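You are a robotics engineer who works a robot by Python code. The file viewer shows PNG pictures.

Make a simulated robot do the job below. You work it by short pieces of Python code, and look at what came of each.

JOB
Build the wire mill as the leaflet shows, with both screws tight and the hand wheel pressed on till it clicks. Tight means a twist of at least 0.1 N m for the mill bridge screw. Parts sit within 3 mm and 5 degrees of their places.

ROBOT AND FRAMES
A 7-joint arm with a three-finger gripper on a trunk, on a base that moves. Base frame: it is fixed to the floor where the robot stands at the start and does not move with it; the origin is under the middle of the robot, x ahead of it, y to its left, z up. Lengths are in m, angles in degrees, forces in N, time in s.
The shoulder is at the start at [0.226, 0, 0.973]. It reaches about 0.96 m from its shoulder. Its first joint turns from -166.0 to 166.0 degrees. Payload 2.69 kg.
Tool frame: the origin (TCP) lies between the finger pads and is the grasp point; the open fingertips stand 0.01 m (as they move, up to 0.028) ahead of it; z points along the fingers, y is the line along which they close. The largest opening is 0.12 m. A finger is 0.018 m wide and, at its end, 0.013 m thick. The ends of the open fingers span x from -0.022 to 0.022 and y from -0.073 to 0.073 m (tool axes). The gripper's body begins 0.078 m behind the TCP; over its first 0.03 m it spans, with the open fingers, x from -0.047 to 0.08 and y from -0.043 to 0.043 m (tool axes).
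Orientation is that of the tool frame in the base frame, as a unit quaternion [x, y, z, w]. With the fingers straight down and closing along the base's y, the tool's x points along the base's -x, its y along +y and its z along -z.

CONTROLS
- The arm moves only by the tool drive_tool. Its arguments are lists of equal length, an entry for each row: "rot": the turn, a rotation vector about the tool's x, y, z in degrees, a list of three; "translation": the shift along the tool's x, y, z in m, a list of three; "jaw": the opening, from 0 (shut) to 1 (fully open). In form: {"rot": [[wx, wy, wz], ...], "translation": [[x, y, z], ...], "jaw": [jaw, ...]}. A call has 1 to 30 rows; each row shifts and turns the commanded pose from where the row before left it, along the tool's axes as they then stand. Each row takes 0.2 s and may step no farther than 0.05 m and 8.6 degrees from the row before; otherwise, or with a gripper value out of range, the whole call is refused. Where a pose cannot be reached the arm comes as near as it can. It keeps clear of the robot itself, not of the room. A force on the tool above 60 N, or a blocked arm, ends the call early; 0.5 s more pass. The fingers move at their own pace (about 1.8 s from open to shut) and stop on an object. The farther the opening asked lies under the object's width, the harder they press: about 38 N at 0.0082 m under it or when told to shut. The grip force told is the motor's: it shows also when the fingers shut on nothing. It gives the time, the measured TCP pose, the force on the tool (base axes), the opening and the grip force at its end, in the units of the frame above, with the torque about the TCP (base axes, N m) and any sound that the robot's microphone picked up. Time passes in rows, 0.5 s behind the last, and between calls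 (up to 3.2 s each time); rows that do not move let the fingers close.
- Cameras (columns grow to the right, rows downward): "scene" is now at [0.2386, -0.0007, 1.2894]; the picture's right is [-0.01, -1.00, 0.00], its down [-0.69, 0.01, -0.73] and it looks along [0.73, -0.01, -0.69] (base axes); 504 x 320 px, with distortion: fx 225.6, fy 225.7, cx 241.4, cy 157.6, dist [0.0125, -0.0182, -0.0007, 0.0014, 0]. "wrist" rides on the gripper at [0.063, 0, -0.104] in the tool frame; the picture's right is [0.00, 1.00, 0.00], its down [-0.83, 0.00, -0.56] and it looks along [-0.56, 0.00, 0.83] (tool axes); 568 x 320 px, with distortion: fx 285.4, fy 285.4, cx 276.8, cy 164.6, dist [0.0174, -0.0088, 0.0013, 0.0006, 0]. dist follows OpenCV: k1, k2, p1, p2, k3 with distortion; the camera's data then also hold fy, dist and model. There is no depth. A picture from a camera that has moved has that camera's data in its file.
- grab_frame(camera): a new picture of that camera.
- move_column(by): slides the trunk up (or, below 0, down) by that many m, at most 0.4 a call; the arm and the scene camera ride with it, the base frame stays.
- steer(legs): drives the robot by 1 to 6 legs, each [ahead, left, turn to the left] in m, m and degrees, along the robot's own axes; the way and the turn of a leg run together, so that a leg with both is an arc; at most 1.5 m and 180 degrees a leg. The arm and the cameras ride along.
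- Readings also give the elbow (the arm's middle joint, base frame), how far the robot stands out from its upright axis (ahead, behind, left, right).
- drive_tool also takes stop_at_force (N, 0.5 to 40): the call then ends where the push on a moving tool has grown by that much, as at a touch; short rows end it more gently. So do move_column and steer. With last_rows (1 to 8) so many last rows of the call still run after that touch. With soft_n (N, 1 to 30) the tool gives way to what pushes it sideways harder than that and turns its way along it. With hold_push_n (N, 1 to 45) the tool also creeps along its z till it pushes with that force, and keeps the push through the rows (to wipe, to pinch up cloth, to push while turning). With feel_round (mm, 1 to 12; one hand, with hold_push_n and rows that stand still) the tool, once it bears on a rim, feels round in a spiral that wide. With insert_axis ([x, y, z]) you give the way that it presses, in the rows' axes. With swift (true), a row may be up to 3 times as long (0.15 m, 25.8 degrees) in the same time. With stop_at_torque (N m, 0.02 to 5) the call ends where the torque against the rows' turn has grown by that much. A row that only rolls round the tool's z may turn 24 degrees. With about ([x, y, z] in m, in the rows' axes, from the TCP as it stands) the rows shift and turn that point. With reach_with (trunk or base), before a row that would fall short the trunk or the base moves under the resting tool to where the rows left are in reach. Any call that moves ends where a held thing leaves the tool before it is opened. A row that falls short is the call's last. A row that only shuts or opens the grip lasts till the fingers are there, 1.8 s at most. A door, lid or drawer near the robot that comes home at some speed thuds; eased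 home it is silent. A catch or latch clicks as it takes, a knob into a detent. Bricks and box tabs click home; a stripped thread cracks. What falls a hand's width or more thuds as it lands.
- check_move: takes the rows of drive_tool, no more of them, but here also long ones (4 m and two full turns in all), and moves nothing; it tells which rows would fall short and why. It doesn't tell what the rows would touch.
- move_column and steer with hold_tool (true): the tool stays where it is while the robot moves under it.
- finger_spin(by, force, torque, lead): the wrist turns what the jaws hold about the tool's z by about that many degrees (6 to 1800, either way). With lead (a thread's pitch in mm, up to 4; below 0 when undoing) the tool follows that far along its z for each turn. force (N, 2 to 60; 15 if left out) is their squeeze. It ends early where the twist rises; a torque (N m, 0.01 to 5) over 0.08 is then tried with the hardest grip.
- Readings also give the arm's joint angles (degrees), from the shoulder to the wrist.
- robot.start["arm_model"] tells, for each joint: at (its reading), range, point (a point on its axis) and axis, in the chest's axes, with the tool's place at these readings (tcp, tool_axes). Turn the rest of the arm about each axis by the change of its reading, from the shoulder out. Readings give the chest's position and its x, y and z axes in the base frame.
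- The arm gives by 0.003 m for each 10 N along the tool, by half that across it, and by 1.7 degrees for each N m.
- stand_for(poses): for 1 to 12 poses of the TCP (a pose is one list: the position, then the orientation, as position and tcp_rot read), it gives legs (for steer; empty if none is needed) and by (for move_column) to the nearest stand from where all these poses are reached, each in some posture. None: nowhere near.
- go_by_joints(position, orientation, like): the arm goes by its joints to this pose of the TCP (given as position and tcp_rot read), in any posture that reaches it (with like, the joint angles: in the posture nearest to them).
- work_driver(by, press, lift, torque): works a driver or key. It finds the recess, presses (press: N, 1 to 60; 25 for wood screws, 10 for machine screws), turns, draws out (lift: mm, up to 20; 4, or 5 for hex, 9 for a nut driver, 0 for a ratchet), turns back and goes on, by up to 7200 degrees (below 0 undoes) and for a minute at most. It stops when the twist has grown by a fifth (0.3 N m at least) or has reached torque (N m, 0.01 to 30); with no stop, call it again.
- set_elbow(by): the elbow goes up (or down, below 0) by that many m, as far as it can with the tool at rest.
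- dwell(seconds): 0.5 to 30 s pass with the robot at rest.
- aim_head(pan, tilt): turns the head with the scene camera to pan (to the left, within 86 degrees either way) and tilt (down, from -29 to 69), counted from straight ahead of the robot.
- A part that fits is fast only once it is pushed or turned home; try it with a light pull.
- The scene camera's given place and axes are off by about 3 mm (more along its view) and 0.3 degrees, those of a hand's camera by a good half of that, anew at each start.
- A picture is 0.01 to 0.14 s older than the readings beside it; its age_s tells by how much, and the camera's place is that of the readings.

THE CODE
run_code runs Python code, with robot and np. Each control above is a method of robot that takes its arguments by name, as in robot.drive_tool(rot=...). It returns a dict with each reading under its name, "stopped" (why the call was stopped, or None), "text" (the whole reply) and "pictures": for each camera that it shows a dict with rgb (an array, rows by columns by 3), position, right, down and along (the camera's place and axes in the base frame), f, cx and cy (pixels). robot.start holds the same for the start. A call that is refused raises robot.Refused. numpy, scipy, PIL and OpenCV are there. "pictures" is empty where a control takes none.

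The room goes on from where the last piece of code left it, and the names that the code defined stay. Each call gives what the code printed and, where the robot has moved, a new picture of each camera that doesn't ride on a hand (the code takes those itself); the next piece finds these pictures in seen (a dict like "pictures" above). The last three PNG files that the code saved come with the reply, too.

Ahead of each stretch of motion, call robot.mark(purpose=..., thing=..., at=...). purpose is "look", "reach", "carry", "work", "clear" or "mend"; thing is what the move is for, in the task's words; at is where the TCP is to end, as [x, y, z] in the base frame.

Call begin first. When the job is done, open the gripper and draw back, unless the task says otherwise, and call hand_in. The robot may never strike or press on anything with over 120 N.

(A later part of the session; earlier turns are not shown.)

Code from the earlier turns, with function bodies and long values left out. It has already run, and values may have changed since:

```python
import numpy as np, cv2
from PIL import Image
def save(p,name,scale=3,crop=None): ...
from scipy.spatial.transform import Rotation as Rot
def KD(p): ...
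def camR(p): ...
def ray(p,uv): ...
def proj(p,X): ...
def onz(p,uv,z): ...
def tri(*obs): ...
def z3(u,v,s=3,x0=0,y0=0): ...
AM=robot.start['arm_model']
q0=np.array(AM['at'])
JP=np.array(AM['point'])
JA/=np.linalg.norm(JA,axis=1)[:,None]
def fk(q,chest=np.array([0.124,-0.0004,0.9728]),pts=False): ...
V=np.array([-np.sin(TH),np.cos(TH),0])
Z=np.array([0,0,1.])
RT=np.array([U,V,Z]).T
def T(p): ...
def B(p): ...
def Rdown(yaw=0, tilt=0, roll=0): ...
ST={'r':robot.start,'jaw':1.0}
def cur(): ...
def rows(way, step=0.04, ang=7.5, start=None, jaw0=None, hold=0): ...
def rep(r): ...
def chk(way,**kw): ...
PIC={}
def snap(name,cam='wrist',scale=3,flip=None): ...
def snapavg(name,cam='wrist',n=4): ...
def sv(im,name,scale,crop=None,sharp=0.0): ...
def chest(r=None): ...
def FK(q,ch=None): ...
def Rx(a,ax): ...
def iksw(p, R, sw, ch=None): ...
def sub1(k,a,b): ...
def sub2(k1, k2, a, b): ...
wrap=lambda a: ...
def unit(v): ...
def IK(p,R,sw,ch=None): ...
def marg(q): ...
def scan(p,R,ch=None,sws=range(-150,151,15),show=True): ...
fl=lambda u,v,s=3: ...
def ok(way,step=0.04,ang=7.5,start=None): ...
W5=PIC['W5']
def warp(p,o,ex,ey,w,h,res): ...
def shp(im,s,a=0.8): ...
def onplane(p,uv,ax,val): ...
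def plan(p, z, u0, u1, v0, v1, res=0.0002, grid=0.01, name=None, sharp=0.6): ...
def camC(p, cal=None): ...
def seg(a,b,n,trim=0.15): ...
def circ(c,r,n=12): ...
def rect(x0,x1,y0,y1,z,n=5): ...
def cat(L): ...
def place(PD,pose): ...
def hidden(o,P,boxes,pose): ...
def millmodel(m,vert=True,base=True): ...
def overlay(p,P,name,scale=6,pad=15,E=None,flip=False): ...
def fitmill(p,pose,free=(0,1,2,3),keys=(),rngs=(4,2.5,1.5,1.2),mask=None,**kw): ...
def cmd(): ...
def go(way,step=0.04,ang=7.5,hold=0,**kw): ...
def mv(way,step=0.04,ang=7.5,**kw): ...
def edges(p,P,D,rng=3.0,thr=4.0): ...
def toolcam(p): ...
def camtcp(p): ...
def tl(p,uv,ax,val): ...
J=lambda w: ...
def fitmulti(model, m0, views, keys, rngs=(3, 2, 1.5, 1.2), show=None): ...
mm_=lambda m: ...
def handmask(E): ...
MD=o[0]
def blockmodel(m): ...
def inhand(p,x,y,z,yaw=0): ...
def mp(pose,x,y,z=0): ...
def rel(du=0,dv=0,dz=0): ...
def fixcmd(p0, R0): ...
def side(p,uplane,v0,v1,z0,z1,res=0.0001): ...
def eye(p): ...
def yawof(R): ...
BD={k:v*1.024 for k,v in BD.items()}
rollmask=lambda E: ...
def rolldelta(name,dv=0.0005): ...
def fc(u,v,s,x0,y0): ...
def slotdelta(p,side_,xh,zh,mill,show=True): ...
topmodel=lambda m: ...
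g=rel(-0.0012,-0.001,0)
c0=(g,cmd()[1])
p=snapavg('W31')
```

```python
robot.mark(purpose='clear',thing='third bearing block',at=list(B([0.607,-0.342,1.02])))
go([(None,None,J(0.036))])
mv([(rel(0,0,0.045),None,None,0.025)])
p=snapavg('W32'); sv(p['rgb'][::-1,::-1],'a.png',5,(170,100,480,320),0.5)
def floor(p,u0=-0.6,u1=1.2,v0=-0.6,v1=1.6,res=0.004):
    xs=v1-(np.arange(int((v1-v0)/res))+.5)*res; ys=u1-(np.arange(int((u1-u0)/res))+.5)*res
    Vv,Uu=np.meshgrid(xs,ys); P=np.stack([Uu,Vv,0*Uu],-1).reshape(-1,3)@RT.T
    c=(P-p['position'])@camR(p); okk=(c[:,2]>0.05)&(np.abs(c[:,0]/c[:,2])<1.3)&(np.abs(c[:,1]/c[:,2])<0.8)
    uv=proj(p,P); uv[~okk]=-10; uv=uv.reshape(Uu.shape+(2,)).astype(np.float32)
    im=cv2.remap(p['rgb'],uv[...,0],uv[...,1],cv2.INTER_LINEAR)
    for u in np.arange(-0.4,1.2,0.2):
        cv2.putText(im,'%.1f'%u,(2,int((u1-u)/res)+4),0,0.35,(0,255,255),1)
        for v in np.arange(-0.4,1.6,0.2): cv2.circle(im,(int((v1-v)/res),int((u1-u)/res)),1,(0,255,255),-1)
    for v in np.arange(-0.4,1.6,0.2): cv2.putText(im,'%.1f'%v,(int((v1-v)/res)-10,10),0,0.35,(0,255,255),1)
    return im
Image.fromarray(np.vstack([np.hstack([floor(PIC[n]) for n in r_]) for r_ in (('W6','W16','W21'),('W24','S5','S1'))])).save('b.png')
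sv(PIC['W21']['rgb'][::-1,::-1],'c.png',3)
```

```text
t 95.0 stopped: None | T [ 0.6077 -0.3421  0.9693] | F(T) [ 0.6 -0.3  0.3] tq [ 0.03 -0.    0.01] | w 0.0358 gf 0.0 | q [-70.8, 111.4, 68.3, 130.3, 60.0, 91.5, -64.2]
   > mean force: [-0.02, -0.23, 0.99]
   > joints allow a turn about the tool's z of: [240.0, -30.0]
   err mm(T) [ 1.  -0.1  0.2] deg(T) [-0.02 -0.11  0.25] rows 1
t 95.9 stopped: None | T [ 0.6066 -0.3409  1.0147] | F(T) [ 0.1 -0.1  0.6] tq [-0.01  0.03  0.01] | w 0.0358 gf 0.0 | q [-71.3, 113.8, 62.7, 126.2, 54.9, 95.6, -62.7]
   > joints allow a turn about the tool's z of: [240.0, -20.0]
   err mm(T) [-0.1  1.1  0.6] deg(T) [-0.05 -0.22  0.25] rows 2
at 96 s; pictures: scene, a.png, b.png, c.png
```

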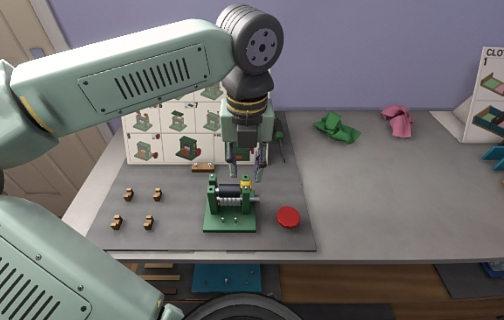

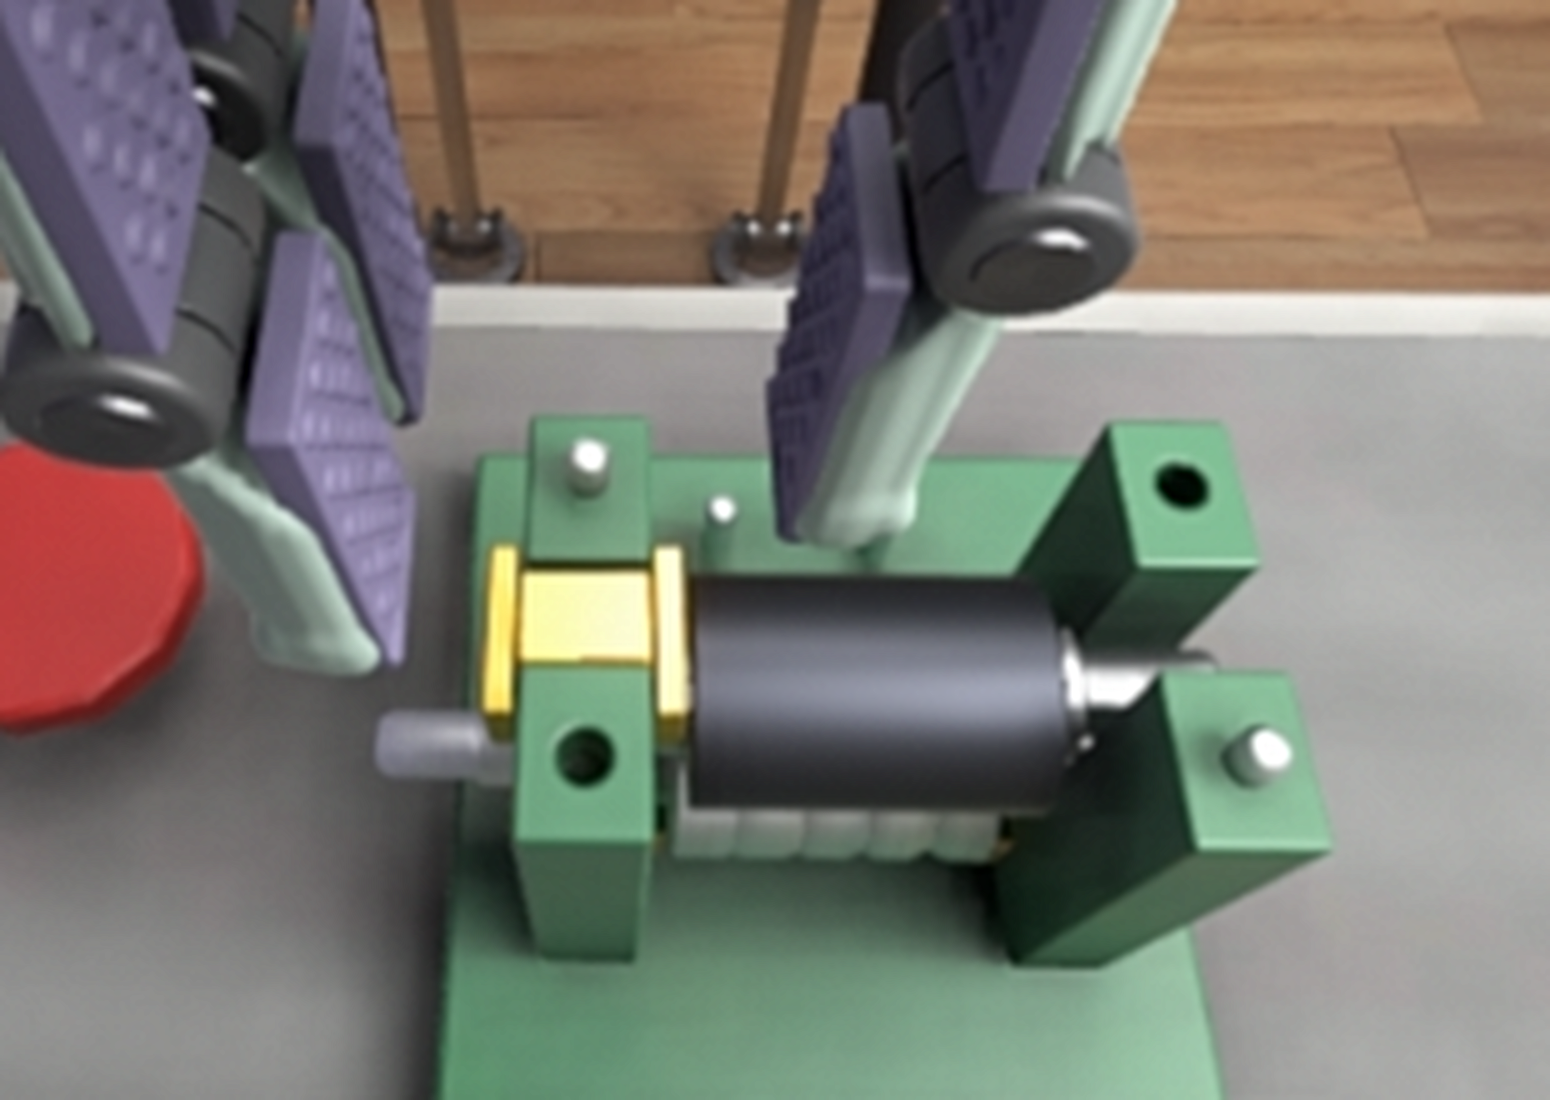

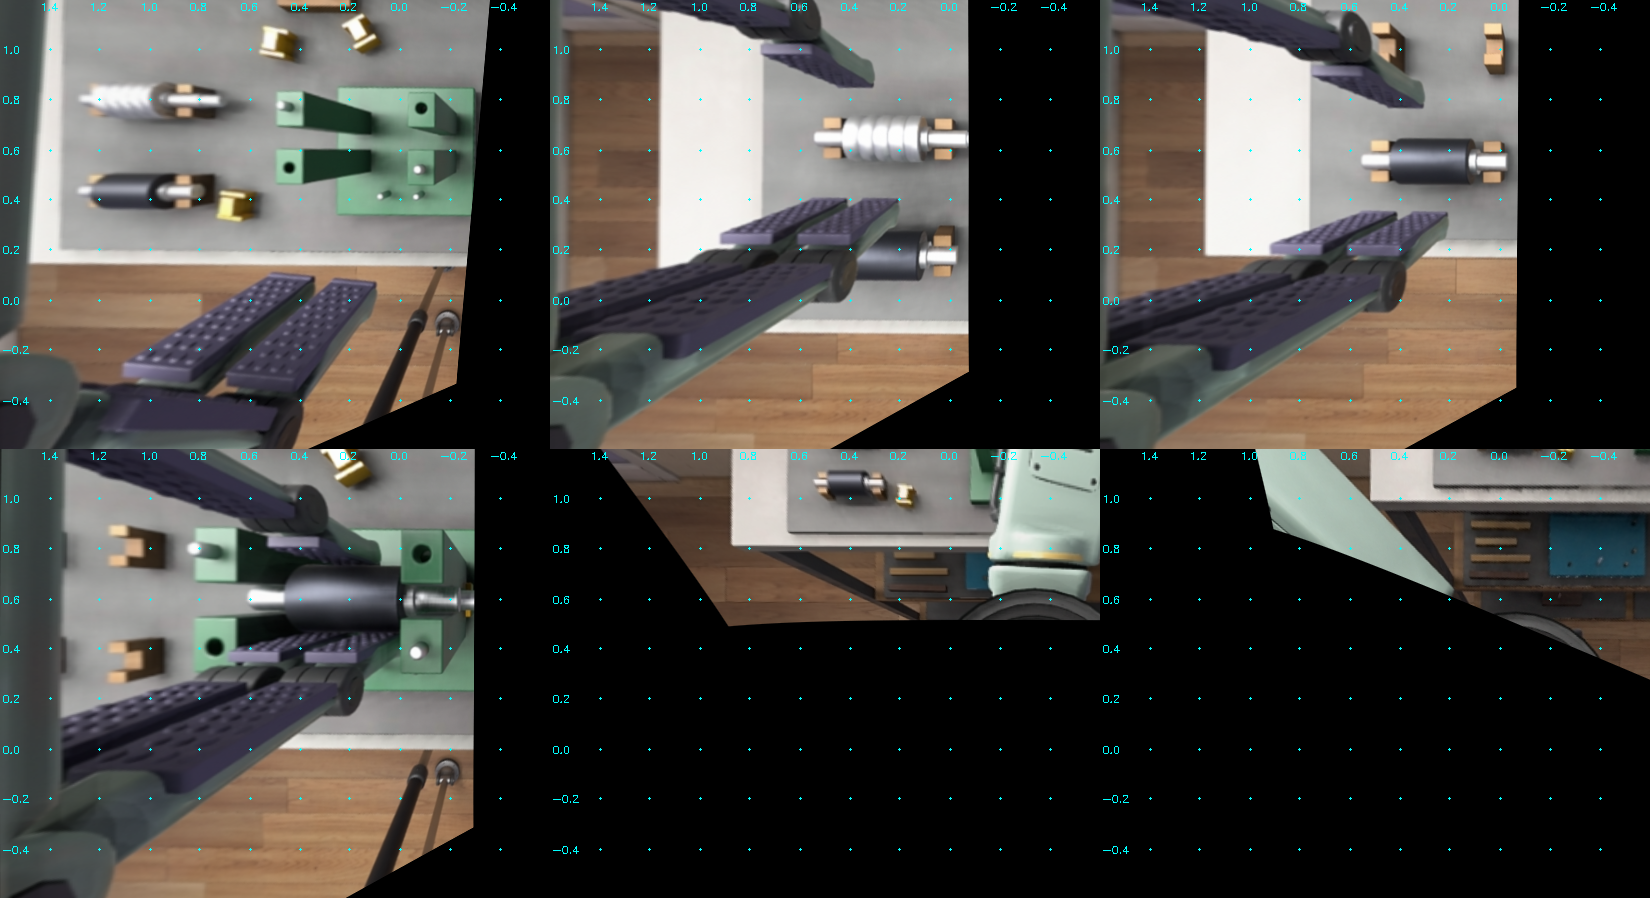

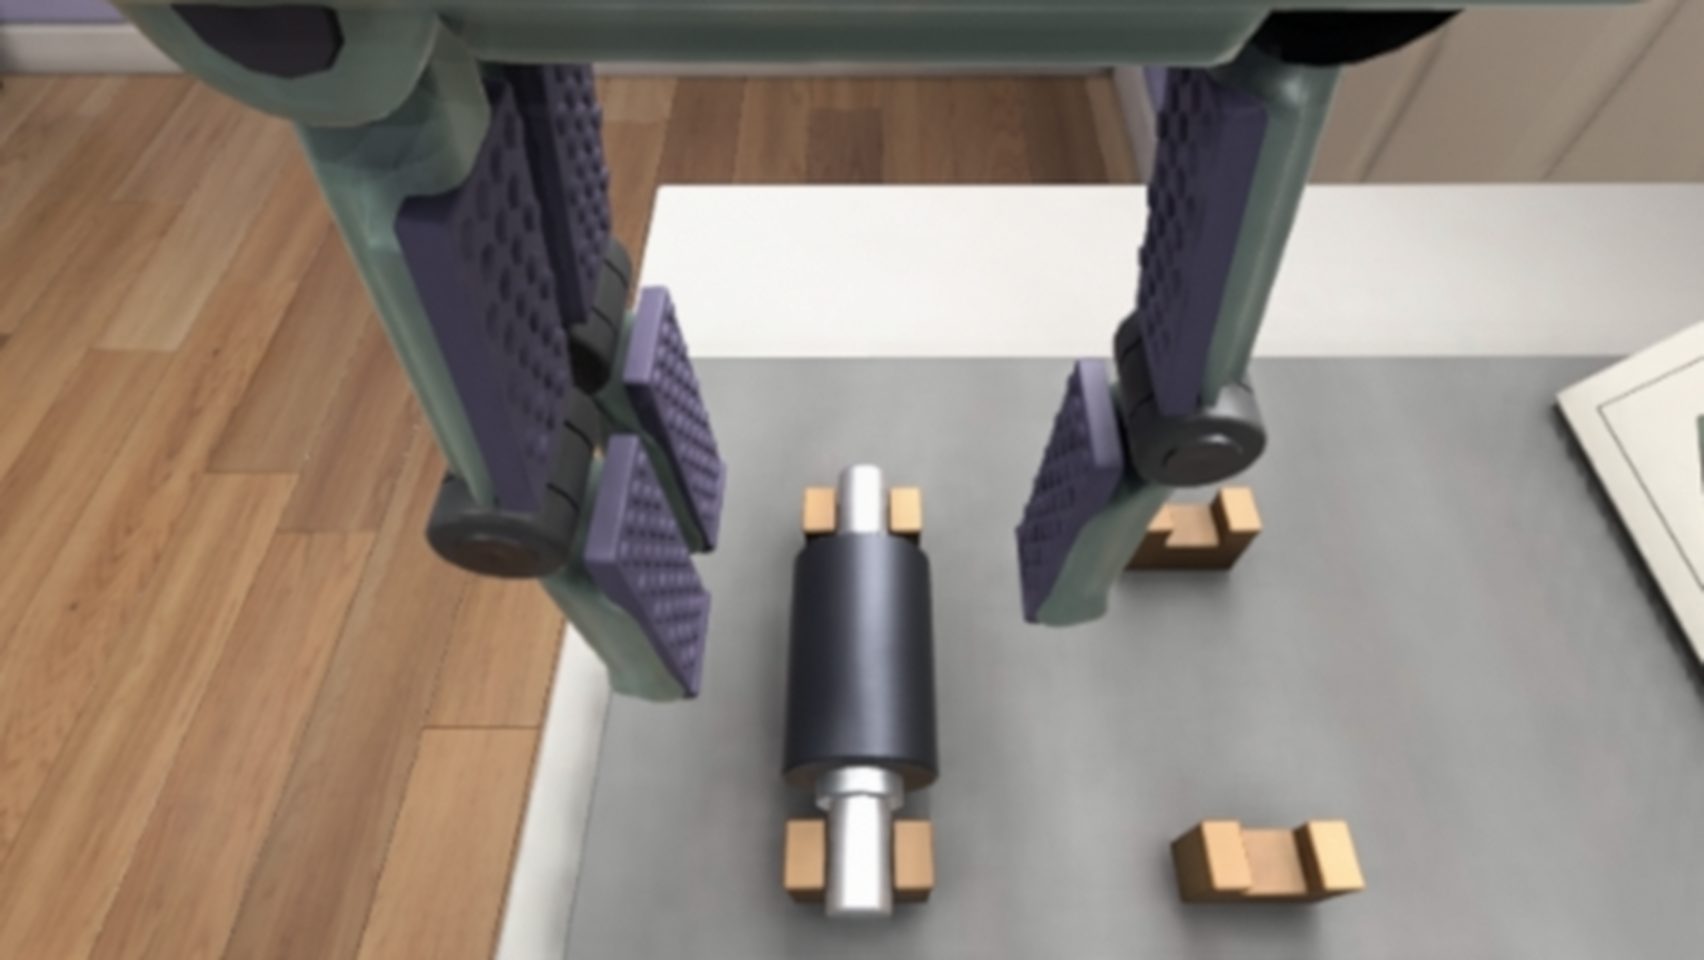

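```python
W16=PIC['W16'];W21=PIC['W21']
print('table edge',T(onz(W21,fl(660,186),0.843)),T(onz(W21,fl(1700,183),0.843)),T(onz(W21,fl(500,955),0.843)))
print('floor corner',T(onz(W21,fl(1112,72),0)),T(onz(W21,fl(1143,180),0)),T(onz(W16,fl(1085,72),0)),T(onz(W16,fl(1112,185),0)))
print('far wall/door edge in W5',[onplane(W5,fl(1012,120),1,v) for v in (0.25,1.5)],[onplane(W5,fl(925,120),1,v) for v in (1.1,1.5)])
s=snapavg('S8','scene'); sv(s,'a.png',6,(0,0,290,200),0.5)
p_,R_,P_=FK(ST['r']['joint angles']); print(T(P_),proj(s,P_))
im=np.ascontiguousarray(warp(s,B([0.607,-0.15,1.36]),-V,-Z,0.32,0.42,0.0004))
for z in np.arange(0.96,1.36,0.02):
    y=int((1.36-z)/0.0004); cv2.putText(im,'%.0f'%((z-1.0147)*1000),(2,y+4),0,0.38,(255,0,0),1)
    for k in range(-7,10): cv2.circle(im,(int((-0.15+0.341-k*0.02)/0.0004),y),2 if k==0 else 1,(255,0,0),-1)
Image.fromarray(im).save('b.png')
sv(PIC['S5'],'c.png',6,(100,0,380,160),0.5)
```

```text
table edge [0.4935 0.1147 0.843 ] [0.861 0.112 0.843] [ 0.4923 -0.123   0.843 ]
floor corner [1.0758 1.5305 0.    ] [1.0789 1.1863 0.    ] [1.0776 1.5282 0.    ] [1.08   1.1716 0.    ]
far wall/door edge in W5 [array([1.0826, 0.25  , 0.8433]), array([1.3076, 1.5   , 0.5156])] [array([1.0726, 1.1   , 0.6225]), array([1.1055, 1.5   , 0.5181])]
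[[ 0.2828 -0.332   1.134 ]
 [ 0.2828 -0.332   1.034 ]
 [ 0.3148 -0.2385  1.0776]
 [ 0.417  -0.0366  1.194 ]
 [ 0.4941 -0.1235  1.2259]
 [ 0.6056 -0.34    1.2504]
 [ 0.6058 -0.3402  1.1804]] [[241.382  404.8942]
 [241.4912 397.3129]
 [139.3313 350.1934]
 [-75.4249 181.3294]
 [ 34.9353 103.3253]
 [246.7751  38.9847]
 [246.0658  89.4735]]
at 96 s; pictures: a.png, b.png, c.png
```

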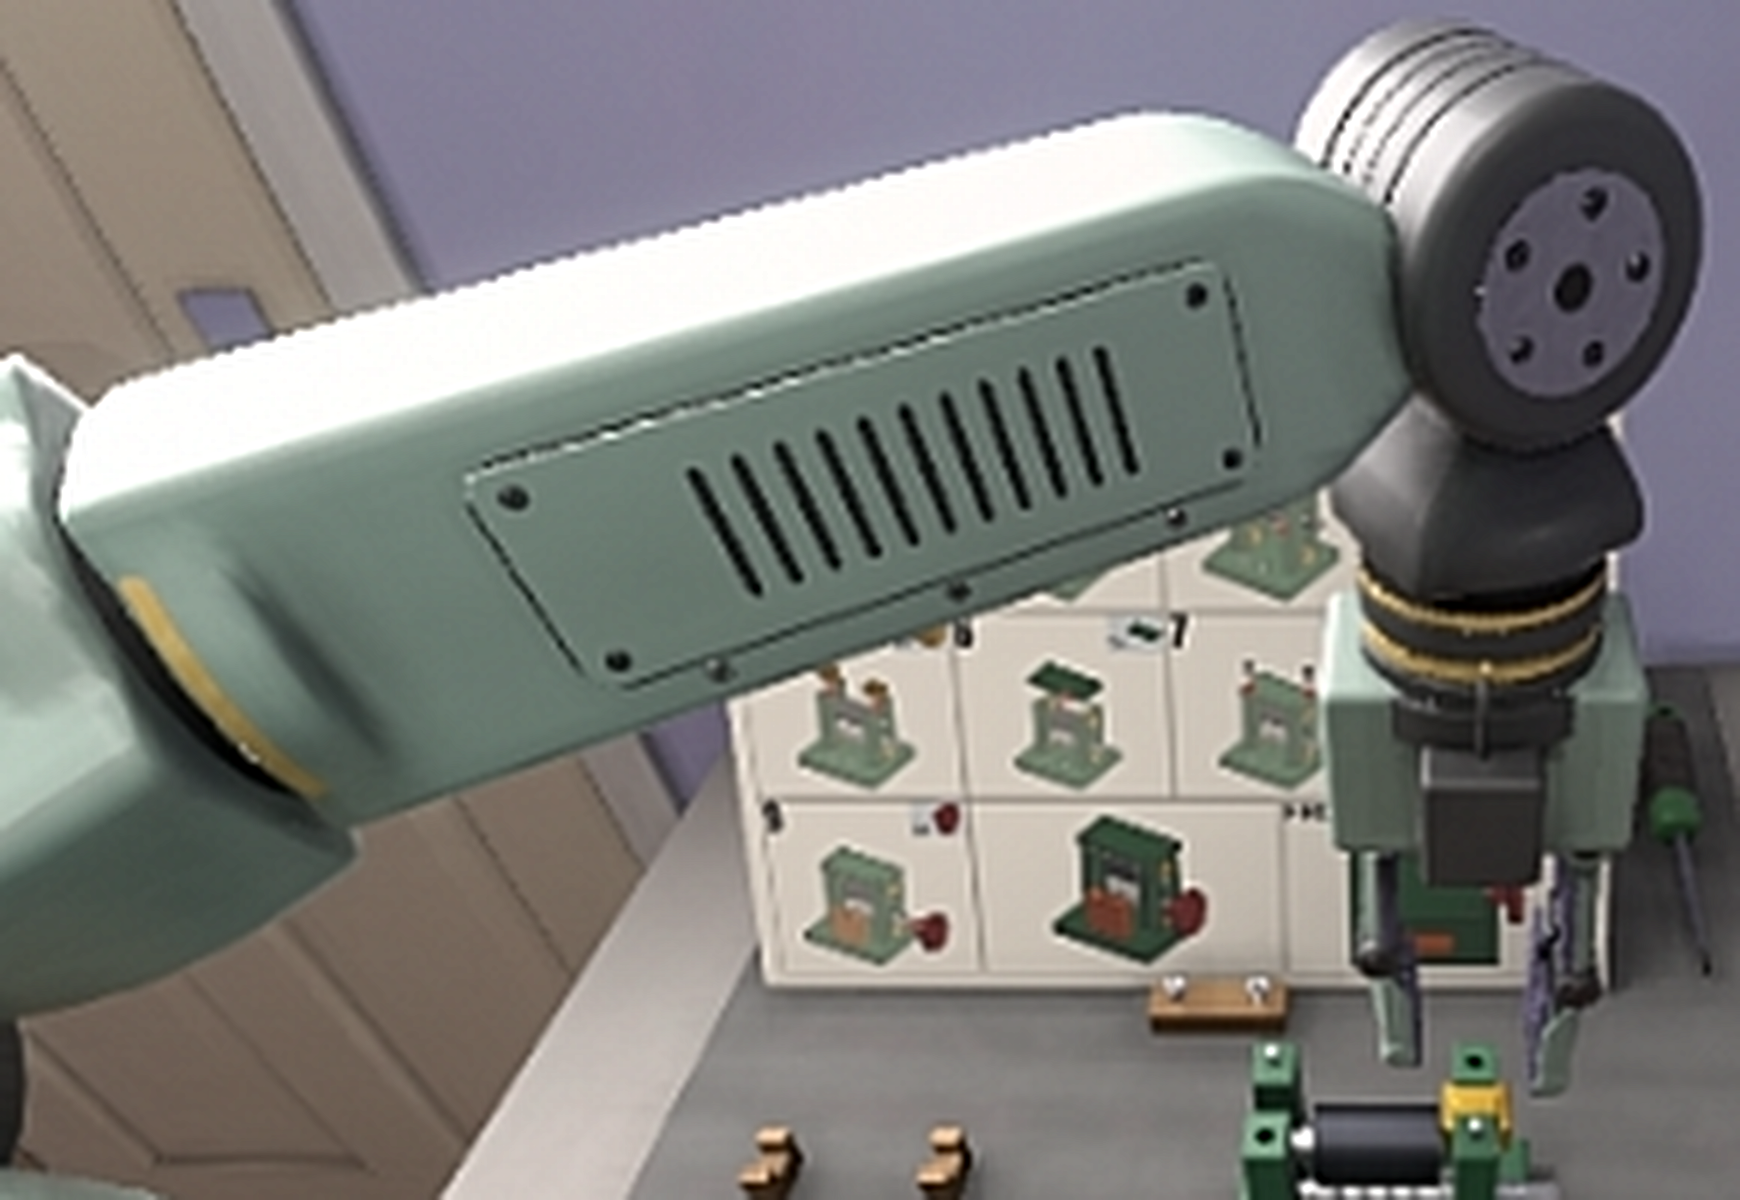

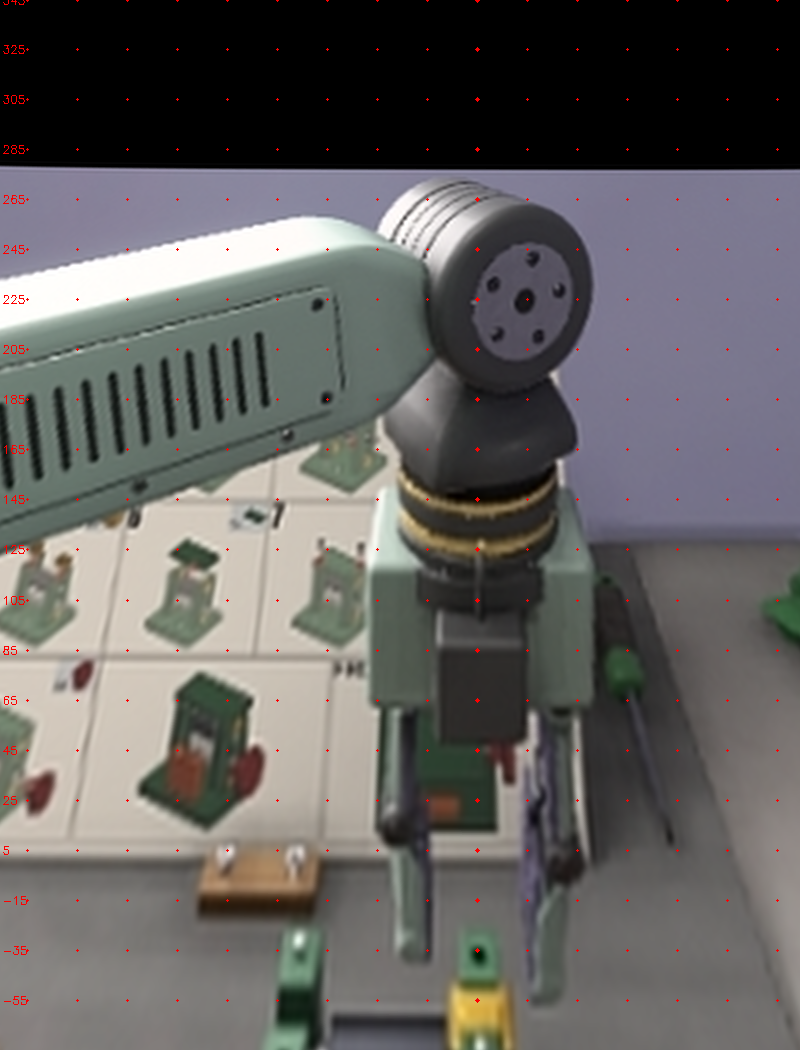

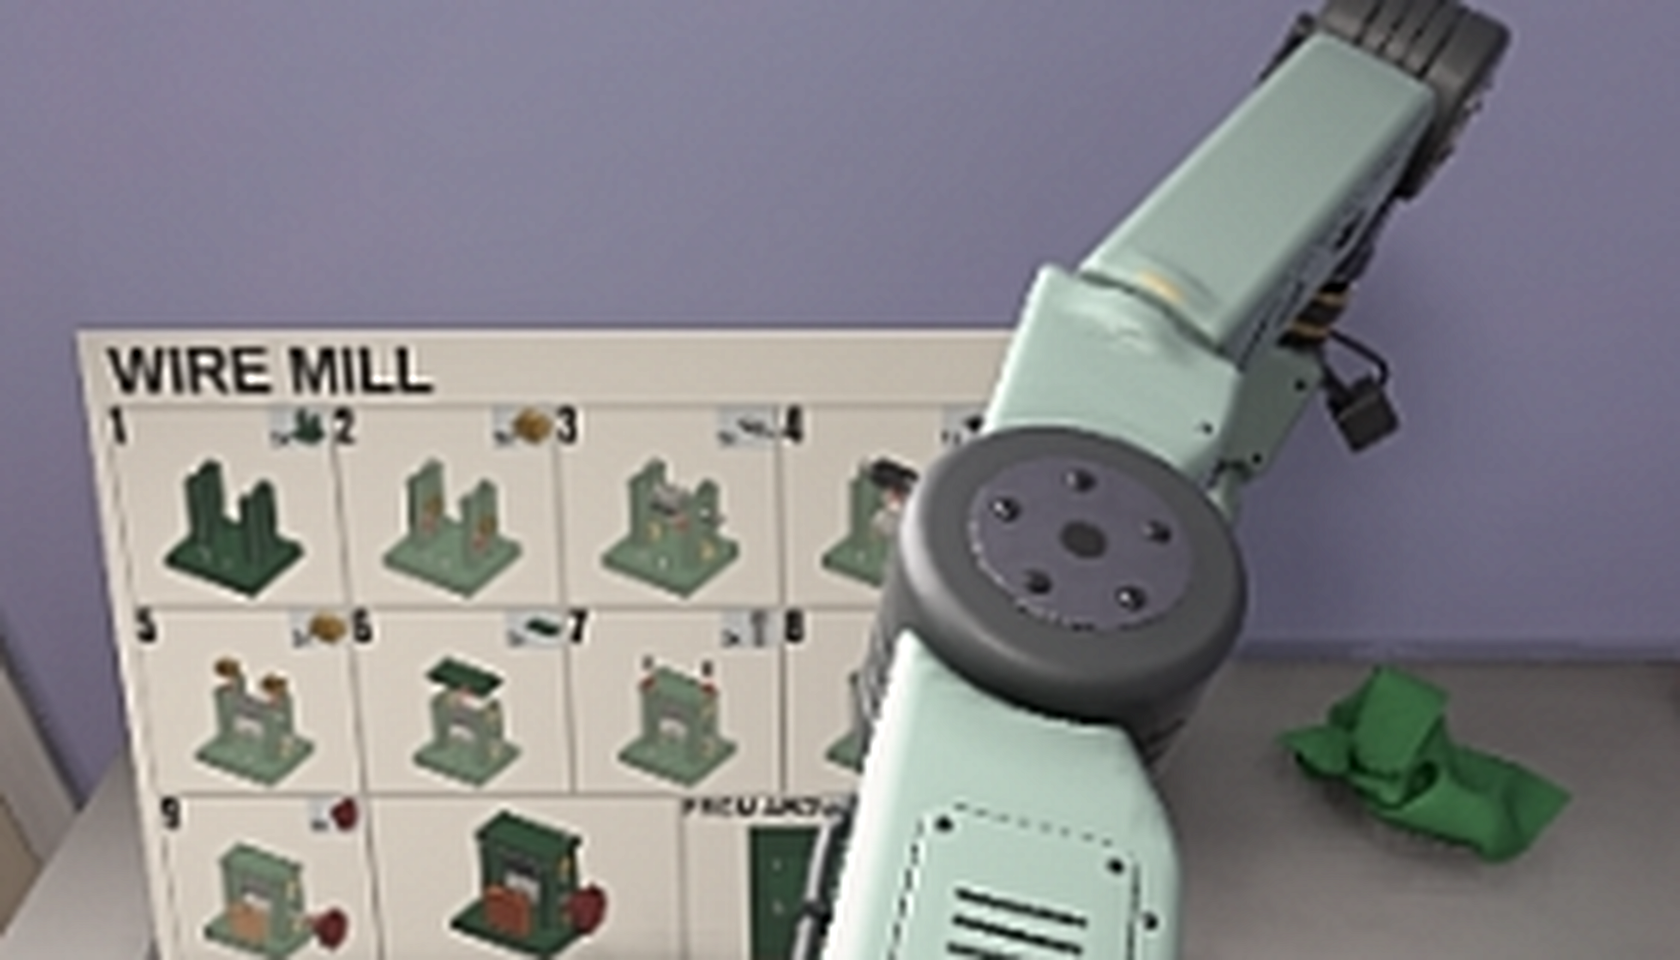

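```python
S5=PIC['S5']
print('handle',[onplane(S5,uv,0,1.04) for uv in [(5,74),(55,73)]],[onplane(S5,uv,0,1.085) for uv in [(42,47),(55,90),(95,120),(112,135)]])
def boxpts(c,ax,h,n=(3,3,3)):
    g=np.stack(np.meshgrid(*[np.linspace(-1,1,k) for k in n],indexing='ij'),-1).reshape(-1,3); g=g[np.abs(g).max(1)>0.999]
    return c+(g*h)@np.array(ax).T
def cylpts(c,a,r,hl):
    e=unit(np.cross(a,[0.3,0.5,0.81])); f=np.cross(a,e); t=np.arange(16)*np.pi/8
    return np.vstack([c+s*hl*a+r*(np.outer(np.cos(t),e)+np.outer(np.sin(t),f)) for s in(-1,-.5,0,.5,1)])
def handpts(p,R,w=0.04):
    I=np.eye(3); tip=0.028 if w<0.07 else 0.02; L={}
    L['body']=boxpts(np.array([0,0,-0.11]),I,[0.027,0.044,0.033],(5,7,5))
    L['box']=boxpts(np.array([-0.036,0,-0.10]),I,[0.012,0.018,0.028])
    L['cam']=boxpts(np.array([0.070,0,-0.116]),I,[0.023,0.018,0.024],(4,4,4))
    L['fing']=np.vstack([boxpts(np.array([0,w/2+0.0065,tip-0.022]),I,[0.022,0.0065,0.022],(5,2,4)),boxpts(np.array([0,-w/2-0.0065,tip-0.022]),I,[0.009,0.0065,0.022],(3,2,4))])
    L['knuck']=np.vstack([boxpts(np.array([0,w/2+0.012,tip-0.05]),I,[0.024,0.009,0.009]),boxpts(np.array([0,-w/2-0.012,tip-0.05]),I,[0.011,0.009,0.009])])
    L['neck']=cylpts(np.array([0,0,-0.175]),I[2],0.038,0.035)
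    return {k:p+v@R.T for k,v in L.items()}
def armpts(q,ch,w=0.04):
    p,R,P=FK(q,ch); S,E,Wc=P[1],P[3],P[5]; f=unit(Wc-E); a6=unit(np.cross(f,R[:,2])); a4=unit(np.cross(E-S,f)); ua=unit(E-S)
    L=handpts(p,R,w)
    L['wrist']=cylpts(Wc,a6,0.037,0.044)
    L['fore']=boxpts((E+Wc)/2,np.array([f,a6,np.cross(f,a6)]).T,[0.16,0.031,0.040],(25,3,3))
    L['fore0']=cylpts(E+f*0.07,f,0.055,0.045)
    L['elbow']=cylpts(E,a4,0.052,0.06)
    L['upper']=cylpts((E+S)/2,ua,0.058,0.15)
    return L
def sdseg(P,a,b):
    a=np.array(a);b=np.array(b); t=np.clip((P-a)@(b-a)/((b-a)@(b-a)),0,1); return np.linalg.norm(P-a-t[:,None]*(b-a),axis=1)
def envd(P):
    P=P@RT; uz=P[:,[0,2]]
    dv=np.maximum(np.maximum(P[:,1]-0.010,-0.411-P[:,1]),0)
    d={'leaf':np.hypot(sdseg(uz,(0.760,0.848),(0.913,1.115)),dv)-0.002,'wall':1.083-P[:,0]}
    din=np.where((P[:,0]<0.942-0.29*(P[:,2]-0.85))&(P[:,0]>0.76+0.573*(P[:,2]-0.848)),0,np.minimum(sdseg(uz,(0.942,0.85),(0.881,1.06)),sdseg(uz,(0.760,0.848),(0.913,1.115))))
    d['prop']=np.minimum(np.hypot(din,P[:,1]+0.072),np.hypot(din,P[:,1]+0.321))-0.002
    return d
def clear(L):
    best=(9,None,None)
    for k,P in L.items():
        for e,d in envd(P).items():
            if d.min()<best[0]: best=(round(float(d.min()),3),k,e)
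    return best
def chest_at(u,v,h,z=1.033):
    Rc=Rot.from_euler('z',22.3+h,degrees=True).as_matrix(); return B([u,v,z])+Rc@[0.128,0,0],Rc
def post(p,R,ch,lo=100,hi=119):
    return [q for sw,q in scan(p,R,ch,sws=range(20,131,10),show=False) if q[5]>0 and lo<=q[1]<=hi]
keys=[('D',[0.993,-0.205,0.884],14,0.036),('Dh',[1.005,-0.205,0.93],60,0.036),('br',[1.005,-0.106,0.876],69,0.066),('brh',[1.005,-0.1,0.93],69,0.066),('mid',[1.005,0.0,0.93],80,0.036),('out',[0.95,0.11,0.95],90,0.036),('out2',[0.75,0.08,1.0],90,0.036),('m1',[0.66,-0.1,1.01],60,0.036),('mill',[0.61,-0.265,1.0],0,0.036),('mill2',[0.61,-0.265,0.968],0,0.036)]
for su in (0.62,0.65,0.68):
  for sv_ in (0.26,0.31,0.36):
    h=-80; ch=chest_at(su-0.228*np.cos(np.radians(h)),sv_-0.228*np.sin(np.radians(h)),h); out=[]
    for n,P,yaw,w in keys:
        qs=post(B(P),Rdown(yaw),ch)
        c=min([clear({k:v for k,v in armpts(q,ch,w).items() if k in('wrist','fore','fore0','elbow','upper')}) for q in qs],key=lambda c:c[0]) if qs else (-9,'x','x')
        out.append('%s %d%s'%(n,c[0]*1000,c[1][:2]+c[2][0]))
    print(su,sv_,out)
for n,P,yaw,w in keys: print(n,clear(handpts(B(P),Rdown(yaw),w)))
```

```text
handle [array([1.04 , 0.481, 1.008]), array([1.04  , 0.3008, 1.0079])] [array([1.085 , 0.3324, 1.078 ]), array([1.085 , 0.3775, 0.9208]), array([1.085 , 0.2865, 0.7815]), array([1.085 , 0.2473, 0.6998])]
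0.62 0.26 ['D 6fol', 'Dh 2fol', 'br -6wrw', 'brh -5wrw', 'mid -15wrw', 'out 32wrw', 'out2 60elw', 'm1 11ell', 'mill 17ell', 'mill2 9ell']
0.62 0.31 ['D -2fol', 'Dh -1fol', 'br -1wrw', 'brh -1wrw', 'mid -9wrw', 'out 37wrw', 'out2 55elw', 'm1 0ell', 'mill 48ell', 'mill2 38ell']
0.62 0.36 ['D -2fol', 'Dh -2fol', 'br 2wrw', 'brh 4wrw', 'mid -5wrw', 'out 43wrw', 'out2 59elw', 'm1 31ell', 'mill 90ell', 'mill2 76ell']
0.65 0.26 ['D 16fol', 'Dh 5wrw', 'br -4wrw', 'brh -3wrw', 'mid -13wrw', 'out 33wrw', 'out2 27elw', 'm1 10fol', 'mill 8ell', 'mill2 -1ell']
0.65 0.31 ['D -2fol', 'Dh 5fol', 'br 0wrw', 'brh 2wrw', 'mid -8wrw', 'out 36elw', 'out2 27elw', 'm1 0ell', 'mill 38ell', 'mill2 27ell']
0.65 0.36 ['D -1fol', 'Dh -2fol', 'br 3wrw', 'brh 5wrw', 'mid -3wrw', 'out 23elw', 'out2 35elw', 'm1 13ell', 'mill 80ell', 'mill2 65ell']
0.68 0.26 ['D 14elw', 'Dh 7wrw', 'br -11elw', 'brh -11elw', 'mid -11wrw', 'out 28elw', 'out2 -2elw', 'm1 5fol', 'mill 0elp', 'mill2 2ell']
0.68 0.31 ['D 17fol', 'Dh 11wrw', 'br -2elw', 'brh 0elw', 'mid -14elw', 'out 5elw', 'out2 3elw', 'm1 -1fol', 'mill 30ell', 'mill2 18ell']
0.68 0.36 ['D -2fol', 'Dh 1fol', 'br 7wrw', 'brh 7wrw', 'mid -11elw', 'out -8elw', 'out2 14elw', 'm1 8ell', 'mill 71ell', 'mill2 55ell']
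D (0.031, 'cam', 'leaf')
Dh (0.026, 'body', 'wall')
br (0.023, 'fing', 'prop')
brh (0.024, 'knuck', 'wall')
mid (0.03, 'body', 'wall')
out (0.028, 'cam', 'leaf')
out2 (0.073, 'fing', 'leaf')
m1 (0.124, 'fing', 'leaf')
mill (0.171, 'fing', 'leaf')
mill2 (0.155, 'fing', 'leaf')
at 96 s; pictures: none, as the robot has not moved
```

```python
def refine(q,p,R,ch=None,fix=None,it=12):
    q=np.array(q,float); c,Rc=ch or chest()
    for _ in range(it):
        Ri=np.eye(3);t=np.zeros(3);A=[];Pp=[]
        for i in range(7):
            A.append(Ri@JA[i]);Pp.append(Ri@JP[i]+t); Rj=Rx(np.radians(q[i]-q0[i]),JA[i]); t=Ri@(JP[i]-Rj@JP[i])+t; Ri=Ri@Rj
        pt=Ri@np.array(AM['tcp'])+t; Rt=Ri@np.array(AM['tool_axes']).T
        e=np.r_[Rc.T@(p-c)-pt,0.3*Rot.from_matrix(Rc.T@R@Rt.T).as_rotvec()]
        if np.abs(e).max()<2e-4: return q
        Jm=np.array([np.r_[np.cross(a,pt-o),0.3*a] for a,o in zip(A,Pp)]).T
        if fix is not None: Jm[:,fix]=0
        dq=Jm.T@np.linalg.solve(Jm@Jm.T+1e-6*np.eye(6),e); dq*=min(1,0.3/np.abs(dq).max()); q+=np.degrees(dq)
    return None
def post(p,R,ch,q2s=(103,110,117),side=1,j6max=115):
    seeds=[q for sw in (75*side,50*side,100*side) for q in IK(p,R,sw,ch) if q[5]>0 and q[3]>0 and 60<q[1]<140 and abs(q[2])<150]
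    out=[]
    for q2 in q2s:
        for s in seeds[:2]:
            s=s.copy(); s[1]=q2; q=refine(s,p,R,ch,fix=1,it=25)
            if q is not None and q[2]*side>0:
                q=wrap(q)
                if marg(q)>-1: out.append(q)
                break
    return out
print(post(*cur(),None),ST['r']['joint angles'])
for su in (0.62,0.65,0.68):
  for sv_ in (0.26,0.31,0.36):
    h=-80; ch=chest_at(su-0.228*np.cos(np.radians(h)),sv_-0.228*np.sin(np.radians(h)),h); out=[]
    for n,P,yaw,w in keys:
        qs=post(B(P),Rdown(yaw),ch)
        c=min([clear({k:v for k,v in armpts(q,ch,w).items() if k in('wrist','fore','fore0','elbow','upper')}) for q in qs],key=lambda c:c[0]) if qs else (-9,'x','x')
        out.append('%s %d%s%d'%(n,c[0]*1000,c[1][:2]+c[2][0],len(qs)))
    print(su,sv_,out)
```

```text
[array([-64.7936, 103.    ,  58.4795, 126.2031,  60.0664, 106.0332, -69.4273]), array([-69.0145, 110.    ,  61.3819, 126.2041,  56.9025,  99.1483, -65.0951]), array([-72.9683, 117.    ,  63.8145, 126.2049,  53.3636,  92.6669, -60.5719])] [-71.3, 113.8, 62.7, 126.2, 54.9, 95.6, -62.7]
0.62 0.26 ['D 8fol3', 'Dh 17fol3', 'br 28wrw3', 'brh 28wrw3', 'mid 27wrw3', 'out 77wrl3', 'out2 61elw3', 'm1 20fol3', 'mill -2ell3', 'mill2 -1ell3']
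0.62 0.31 ['D -1fol3', 'Dh 7fol3', 'br 28wrw3', 'brh 28wrw3', 'mid 28wrw3', 'out 79wrl3', 'out2 51elw3', 'm1 36fol3', 'mill 20ell3', 'mill2 10ell3']
0.62 0.36 ['D -1fol3', 'Dh -1fol3', 'br 27wrw3', 'brh 27wrw3', 'mid 28wrw3', 'out 62elw3', 'out2 52elw3', 'm1 57fol3', 'mill 61ell3', 'mill2 48ell3']
0.65 0.26 ['D 26fol3', 'Dh 30wrw3', 'br 17elw3', 'brh 17elw3', 'mid 29wrw3', 'out 79wrl3', 'out2 25elw3', 'm1 6fol3', 'mill -2ell3', 'mill2 -1ell3']
0.65 0.31 ['D 12fol3', 'Dh 21fol3', 'br 21elw3', 'brh 21elw3', 'mid 20elw3', 'out 51elw3', 'out2 21elw3', 'm1 19fol3', 'mill 9ell3', 'mill2 -2ell3']
0.65 0.36 ['D -2fol3', 'Dh 5fol3', 'br 29wrw3', 'brh 30wrw3', 'mid 17elw3', 'out 31elw3', 'out2 26elw3', 'm1 39fol3', 'mill 49ell3', 'mill2 35ell3']
0.68 0.26 ['D 2elw3', 'Dh 5elw3', 'br -13elw3', 'brh -13elw3', 'mid 0elw3', 'out 50elw3', 'out2 -8elw3', 'm1 2fol3', 'mill -2ell3', 'mill2 1ell3']
0.68 0.31 ['D 21elw3', 'Dh 25elw3', 'br -9elw3', 'brh -8elw3', 'mid -10elw3', 'out 20elw3', 'out2 -6elw3', 'm1 6fol3', 'mill -1ell3', 'mill2 -1ell3']
0.68 0.36 ['D 10fol3', 'Dh 20fol3', 'br 2elw3', 'brh 3elw3', 'mid -13elw3', 'out 0elw3', 'out2 2elw3', 'm1 23fol3', 'mill 39ell3', 'mill2 25ell3']
at 96 s; pictures: none, as the robot has not moved
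```

```python
keys=[('D',[0.993,-0.205,0.884],14,0.036),('Dh',[1.005,-0.205,0.93],60,0.036),('br',[1.005,-0.106,0.876],69,0.066),('mid',[1.0,0.0,0.93],80,0.036),('out',[0.95,0.11,0.95],90,0.036),('out2',[0.78,0.10,1.0],90,0.036),('m0',[0.66,0.03,1.01],60,0.036),('m1',[0.60,-0.12,1.01],60,0.036),('mill',[0.61,-0.265,1.0],0,0.036),('mill2',[0.61,-0.265,0.968],0,0.036)]
for su,sv_ in [(0.645,0.28),(0.65,0.31),(0.66,0.33),(0.665,0.35),(0.675,0.37)]:
    h=-80; ch=chest_at(su-0.228*np.cos(np.radians(h)),sv_-0.228*np.sin(np.radians(h)),h); print(su,sv_)
    for n,P,yaw,w in keys:
        qs=post(B(P),Rdown(yaw),ch,q2s=(100,106,112,118,123))
        print('  ',n,['%d(j6 %d):%d%s'%(q[1],q[5],c[0]*1000,c[1][:2]+c[2][0]) for q in qs for c in [clear({k:v for k,v in armpts(q,ch,w).items() if k in('wrist','fore','fore0','elbow','upper')})]])
```

```text
0.645 0.28
   D ['100(j6 92):32fol', '106(j6 86):29fol', '112(j6 81):28fol', '118(j6 75):17fol', '123(j6 71):16fol']
   Dh ['100(j6 99):27fol', '106(j6 93):29fol', '112(j6 88):30wrw', '118(j6 82):28wrw', '123(j6 78):27wrw']
   br ['100(j6 91):21elw', '106(j6 85):25elw', '112(j6 79):32wrw', '118(j6 74):30wrw', '123(j6 69):29wrw']
   mid ['100(j6 98):27elw', '106(j6 92):33elw', '112(j6 87):36wrw', '118(j6 81):35wrw', '123(j6 77):34wrw']
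   out ['100(j6 100):66elw', '106(j6 94):78elw', '112(j6 88):81wrl', '118(j6 83):80wrl', '123(j6 78):78wrl']
   out2 ['100(j6 105):30elw', '106(j6 99):46elw', '112(j6 93):67elw', '118(j6 88):93elw', '123(j6 83):120elw']
   m0 ['100(j6 107):55elw', '106(j6 101):53elw', '112(j6 95):53elw', '118(j6 90):61elw', '123(j6 85):72elw']
   m1 ['100(j6 109):1ell', '106(j6 103):-1ell', '112(j6 97):35fol', '118(j6 92):67ell', '123(j6 88):91ell']
   mill ['100(j6 110):-1ell', '106(j6 103):-2ell', '112(j6 98):13ell', '118(j6 92):44ell', '123(j6 88):78ell']
   mill2 ['100(j6 105):1ell', '106(j6 99):3ell', '112(j6 93):8ell', '118(j6 87):45ell', '123(j6 83):80ell']
0.65 0.31
   D ['100(j6 92):28fol', '106(j6 87):26fol', '112(j6 81):24fol', '118(j6 75):11fol', '123(j6 71):11fol']
   Dh ['100(j6 99):22fol', '106(j6 93):25fol', '112(j6 88):26fol', '118(j6 82):28wrw', '123(j6 78):26wrw']
   br ['100(j6 91):20elw', '106(j6 85):23elw', '112(j6 79):30elw', '118(j6 74):30wrw', '123(j6 69):29wrw']
   mid ['100(j6 98):18elw', '106(j6 92):23elw', '112(j6 87):31elw', '118(j6 81):36wrw', '123(j6 77):34wrw']
   out ['100(j6 100):46elw', '106(j6 94):56elw', '112(j6 88):69elw', '118(j6 83):82wrl', '123(j6 79):80wrl']
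   out2 ['100(j6 105):19elw', '106(j6 99):30elw', '112(j6 94):46elw', '118(j6 88):68elw', '123(j6 84):90elw']
   m0 ['100(j6 107):57elw', '106(j6 101):57elw', '112(j6 96):56elw', '118(j6 90):61elw', '123(j6 86):71elw']
   m1 ['100(j6 110):1ell', '106(j6 104):2ell', '112(j6 98):31ell', '118(j6 92):68ell', '123(j6 88):96ell']
   mill ['100(j6 110):6ell', '106(j6 104):14ell', '112(j6 98):28ell', '118(j6 93):56ell', '123(j6 88):90ell']
   mill2 ['100(j6 105):1ell', '106(j6 99):4ell', '112(j6 93):23ell', '118(j6 88):56ell', '123(j6 83):91ell']
0.66 0.33
   D ['100(j6 92):28fol', '106(j6 87):25fol', '112(j6 81):24fol', '118(j6 75):10fol', '123(j6 71):9fol']
   Dh ['100(j6 99):21fol', '106(j6 94):24fol', '112(j6 88):25fol', '118(j6 82):27wrw', '123(j6 78):26wrw']
   br ['100(j6 91):14elw', '106(j6 85):16elw', '112(j6 79):24elw', '118(j6 74):31wrw', '123(j6 69):29wrw']
   mid ['100(j6 98):6elw', '106(j6 92):11elw', '112(j6 87):19elw', '118(j6 81):31elw', '123(j6 77):36wrw']
   out ['100(j6 100):27elw', '106(j6 94):37elw', '112(j6 88):49elw', '118(j6 83):65elw', '123(j6 79):80elw']
   out2 ['100(j6 106):8elw', '106(j6 100):16elw', '112(j6 94):29elw', '118(j6 88):47elw', '123(j6 84):67elw']
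   m0 ['100(j6 108):55elw', '106(j6 102):57elw', '112(j6 96):55elw', '118(j6 91):59elw', '123(j6 86):67elw']
   m1 ['100(j6 110):1ell', '106(j6 104):4ell', '112(j6 98):30ell', '118(j6 93):68ell', '123(j6 88):97ell']
   mill ['100(j6 110):17ell', '106(j6 104):23ell', '112(j6 98):38ell', '118(j6 93):64ell', '123(j6 88):98ell']
   mill2 ['100(j6 105):3ell', '106(j6 99):14ell', '112(j6 93):34ell', '118(j6 88):64ell', '123(j6 84):99ell']
0.665 0.35
   D ['100(j6 93):25fol', '106(j6 87):23fol', '112(j6 81):20fol', '118(j6 75):4fol', '123(j6 71):5fol']
   Dh ['100(j6 100):17fol', '106(j6 94):20fol', '112(j6 88):20fol', '118(j6 83):24fol', '123(j6 78):25wrw']
   br ['100(j6 91):13elw', '106(j6 85):16elw', '112(j6 79):23elw', '118(j6 74):31wrw', '123(j6 69):29wrw']
   mid ['100(j6 98):1elw', '106(j6 92):4elw', '112(j6 87):12elw', '118(j6 81):24elw', '123(j6 77):36wrw']
   out ['100(j6 100):15elw', '106(j6 94):24elw', '112(j6 89):35elw', '118(j6 83):51elw', '123(j6 79):65elw']
   out2 ['100(j6 106):4elw', '106(j6 100):10elw', '112(j6 94):20elw', '118(j6 89):36elw', '123(j6 84):54elw']
   m0 ['100(j6 108):58elw', '106(j6 102):61elw', '112(j6 96):57elw', '118(j6 91):61elw', '123(j6 87):68elw']
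   m1 ['100(j6 110):-2ell', '106(j6 104):8ell', '112(j6 98):33ell', '118(j6 93):71ell', '123(j6 89):101ell']
   mill ['100(j6 110):33ell', '106(j6 104):38ell', '112(j6 98):53ell', '118(j6 93):79ell', '123(j6 89):111ell']
   mill2 ['100(j6 105):17ell', '106(j6 99):28ell', '112(j6 94):47ell', '118(j6 88):76ell', '123(j6 84):111ell']
0.675 0.37
   D ['100(j6 93):24fol', '106(j6 87):22fol', '112(j6 81):17fol', '118(j6 75):1fol', '123(j6 71):0fol']
   Dh ['100(j6 100):14fol', '106(j6 94):18fol', '112(j6 88):16fol', '118(j6 83):21fol', '123(j6 78):25wrw']
   br ['100(j6 91):10elw', '106(j6 85):12elw', '112(j6 79):19elw', '118(j6 74):31wrw', '123(j6 69):29wrw']
   mid ['100(j6 98):-8elw', '106(j6 93):-5elw', '112(j6 87):2elw', '118(j6 81):14elw', '123(j6 77):27elw']
   out ['100(j6 100):-1elw', '106(j6 94):7elw', '112(j6 89):18elw', '118(j6 83):33elw', '123(j6 79):47elw']
   out2 ['100(j6 106):-2elw', '106(j6 100):1elw', '112(j6 94):9elw', '118(j6 89):23elw', '123(j6 85):39elw']
   m0 ['100(j6 108):58elw', '106(j6 102):62elw', '112(j6 97):58elw', '118(j6 91):61elw', '123(j6 87):67elw']
   m1 ['100(j6 111):0ell', '106(j6 104):15ell', '112(j6 99):38ell', '118(j6 93):74ell', '123(j6 89):103ell']
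   mill ['100(j6 111):49ell', '106(j6 105):55ell', '112(j6 99):69ell', '118(j6 93):94ell', '123(j6 89):127ell']
   mill2 ['100(j6 105):32ell', '106(j6 99):42ell', '112(j6 94):61ell', '118(j6 88):90ell', '123(j6 84):127ell']
at 96 s; pictures: none, as the robot has not moved
```

```python
def basepose():
    x,y,h=ST['r']['robot x, y, heading']; t=T([x,y,0]); return np.array([t[0],t[1],h-22.3])
def legs(pts):
    b=basepose(); out=[]
    for t in pts:
        t=np.array(t,float); turn=t[2]-b[2]; a=np.radians(b[2]+turn/2); s=np.sinc(np.radians(turn)/2/np.pi)
        l=np.array([[np.cos(a),np.sin(a)],[-np.sin(a),np.cos(a)]])@(t[:2]-b[:2])/s; out.append([float(l[0]),float(l[1]),float(turn)]); b=t
    return out
def walk(pts,**kw):
    c0_,R0_=chest(); p,R=cmd(); L=legs(pts); print(np.round(L,3))
    r=robot.steer(legs=L,**kw); ST['r']=r; c1_,R1_=chest()
    if not kw.get('hold_tool'): ST['cmd']=(c1_+R1_@R0_.T@(p-c0_),R1_@R0_.T@R)
    rep(r); print('base',basepose(),'cmd err',T(cur()[0]-cmd()[0])*1000,T(np.degrees(Rot.from_matrix(cur()[1]@cmd()[1].T).as_rotvec())),'elbow',T(r['elbow']))
    return r
robot.mark(purpose='reach',thing='fourth bearing block behind the leaflet',at=list(B([0.688,-0.031,1.015])))
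r=walk([(0.06,0.22,0),(0.605,0.515,-80)])
s=snapavg('S9','scene'); sv(s,'a.png',3)
p=snapavg('W33'); sv(p['rgb'][::-1,::-1],'b.png',3)
```

```text
[[  0.005   0.547   0.   ]
 [  0.247   0.626 -80.   ]]
t 105.4 stopped: None | T [ 0.6998 -0.0333  1.0149] | F(T) [-0.2 -0.7  0.5] tq [ 0.01  0.03 -0.02] | w 0.0358 gf 0.0 | q [-71.2, 113.9, 62.8, 126.2, 54.9, 95.6, -62.8]
   > cut short: leg 2
base [  0.6077   0.5054 -79.4   ] cmd err [0.3128 0.802  0.5661] [-0.259  -0.0753  0.3596] elbow [0.9609 0.2077 1.1929]
at 105 s; pictures: scene, a.png, b.png
```

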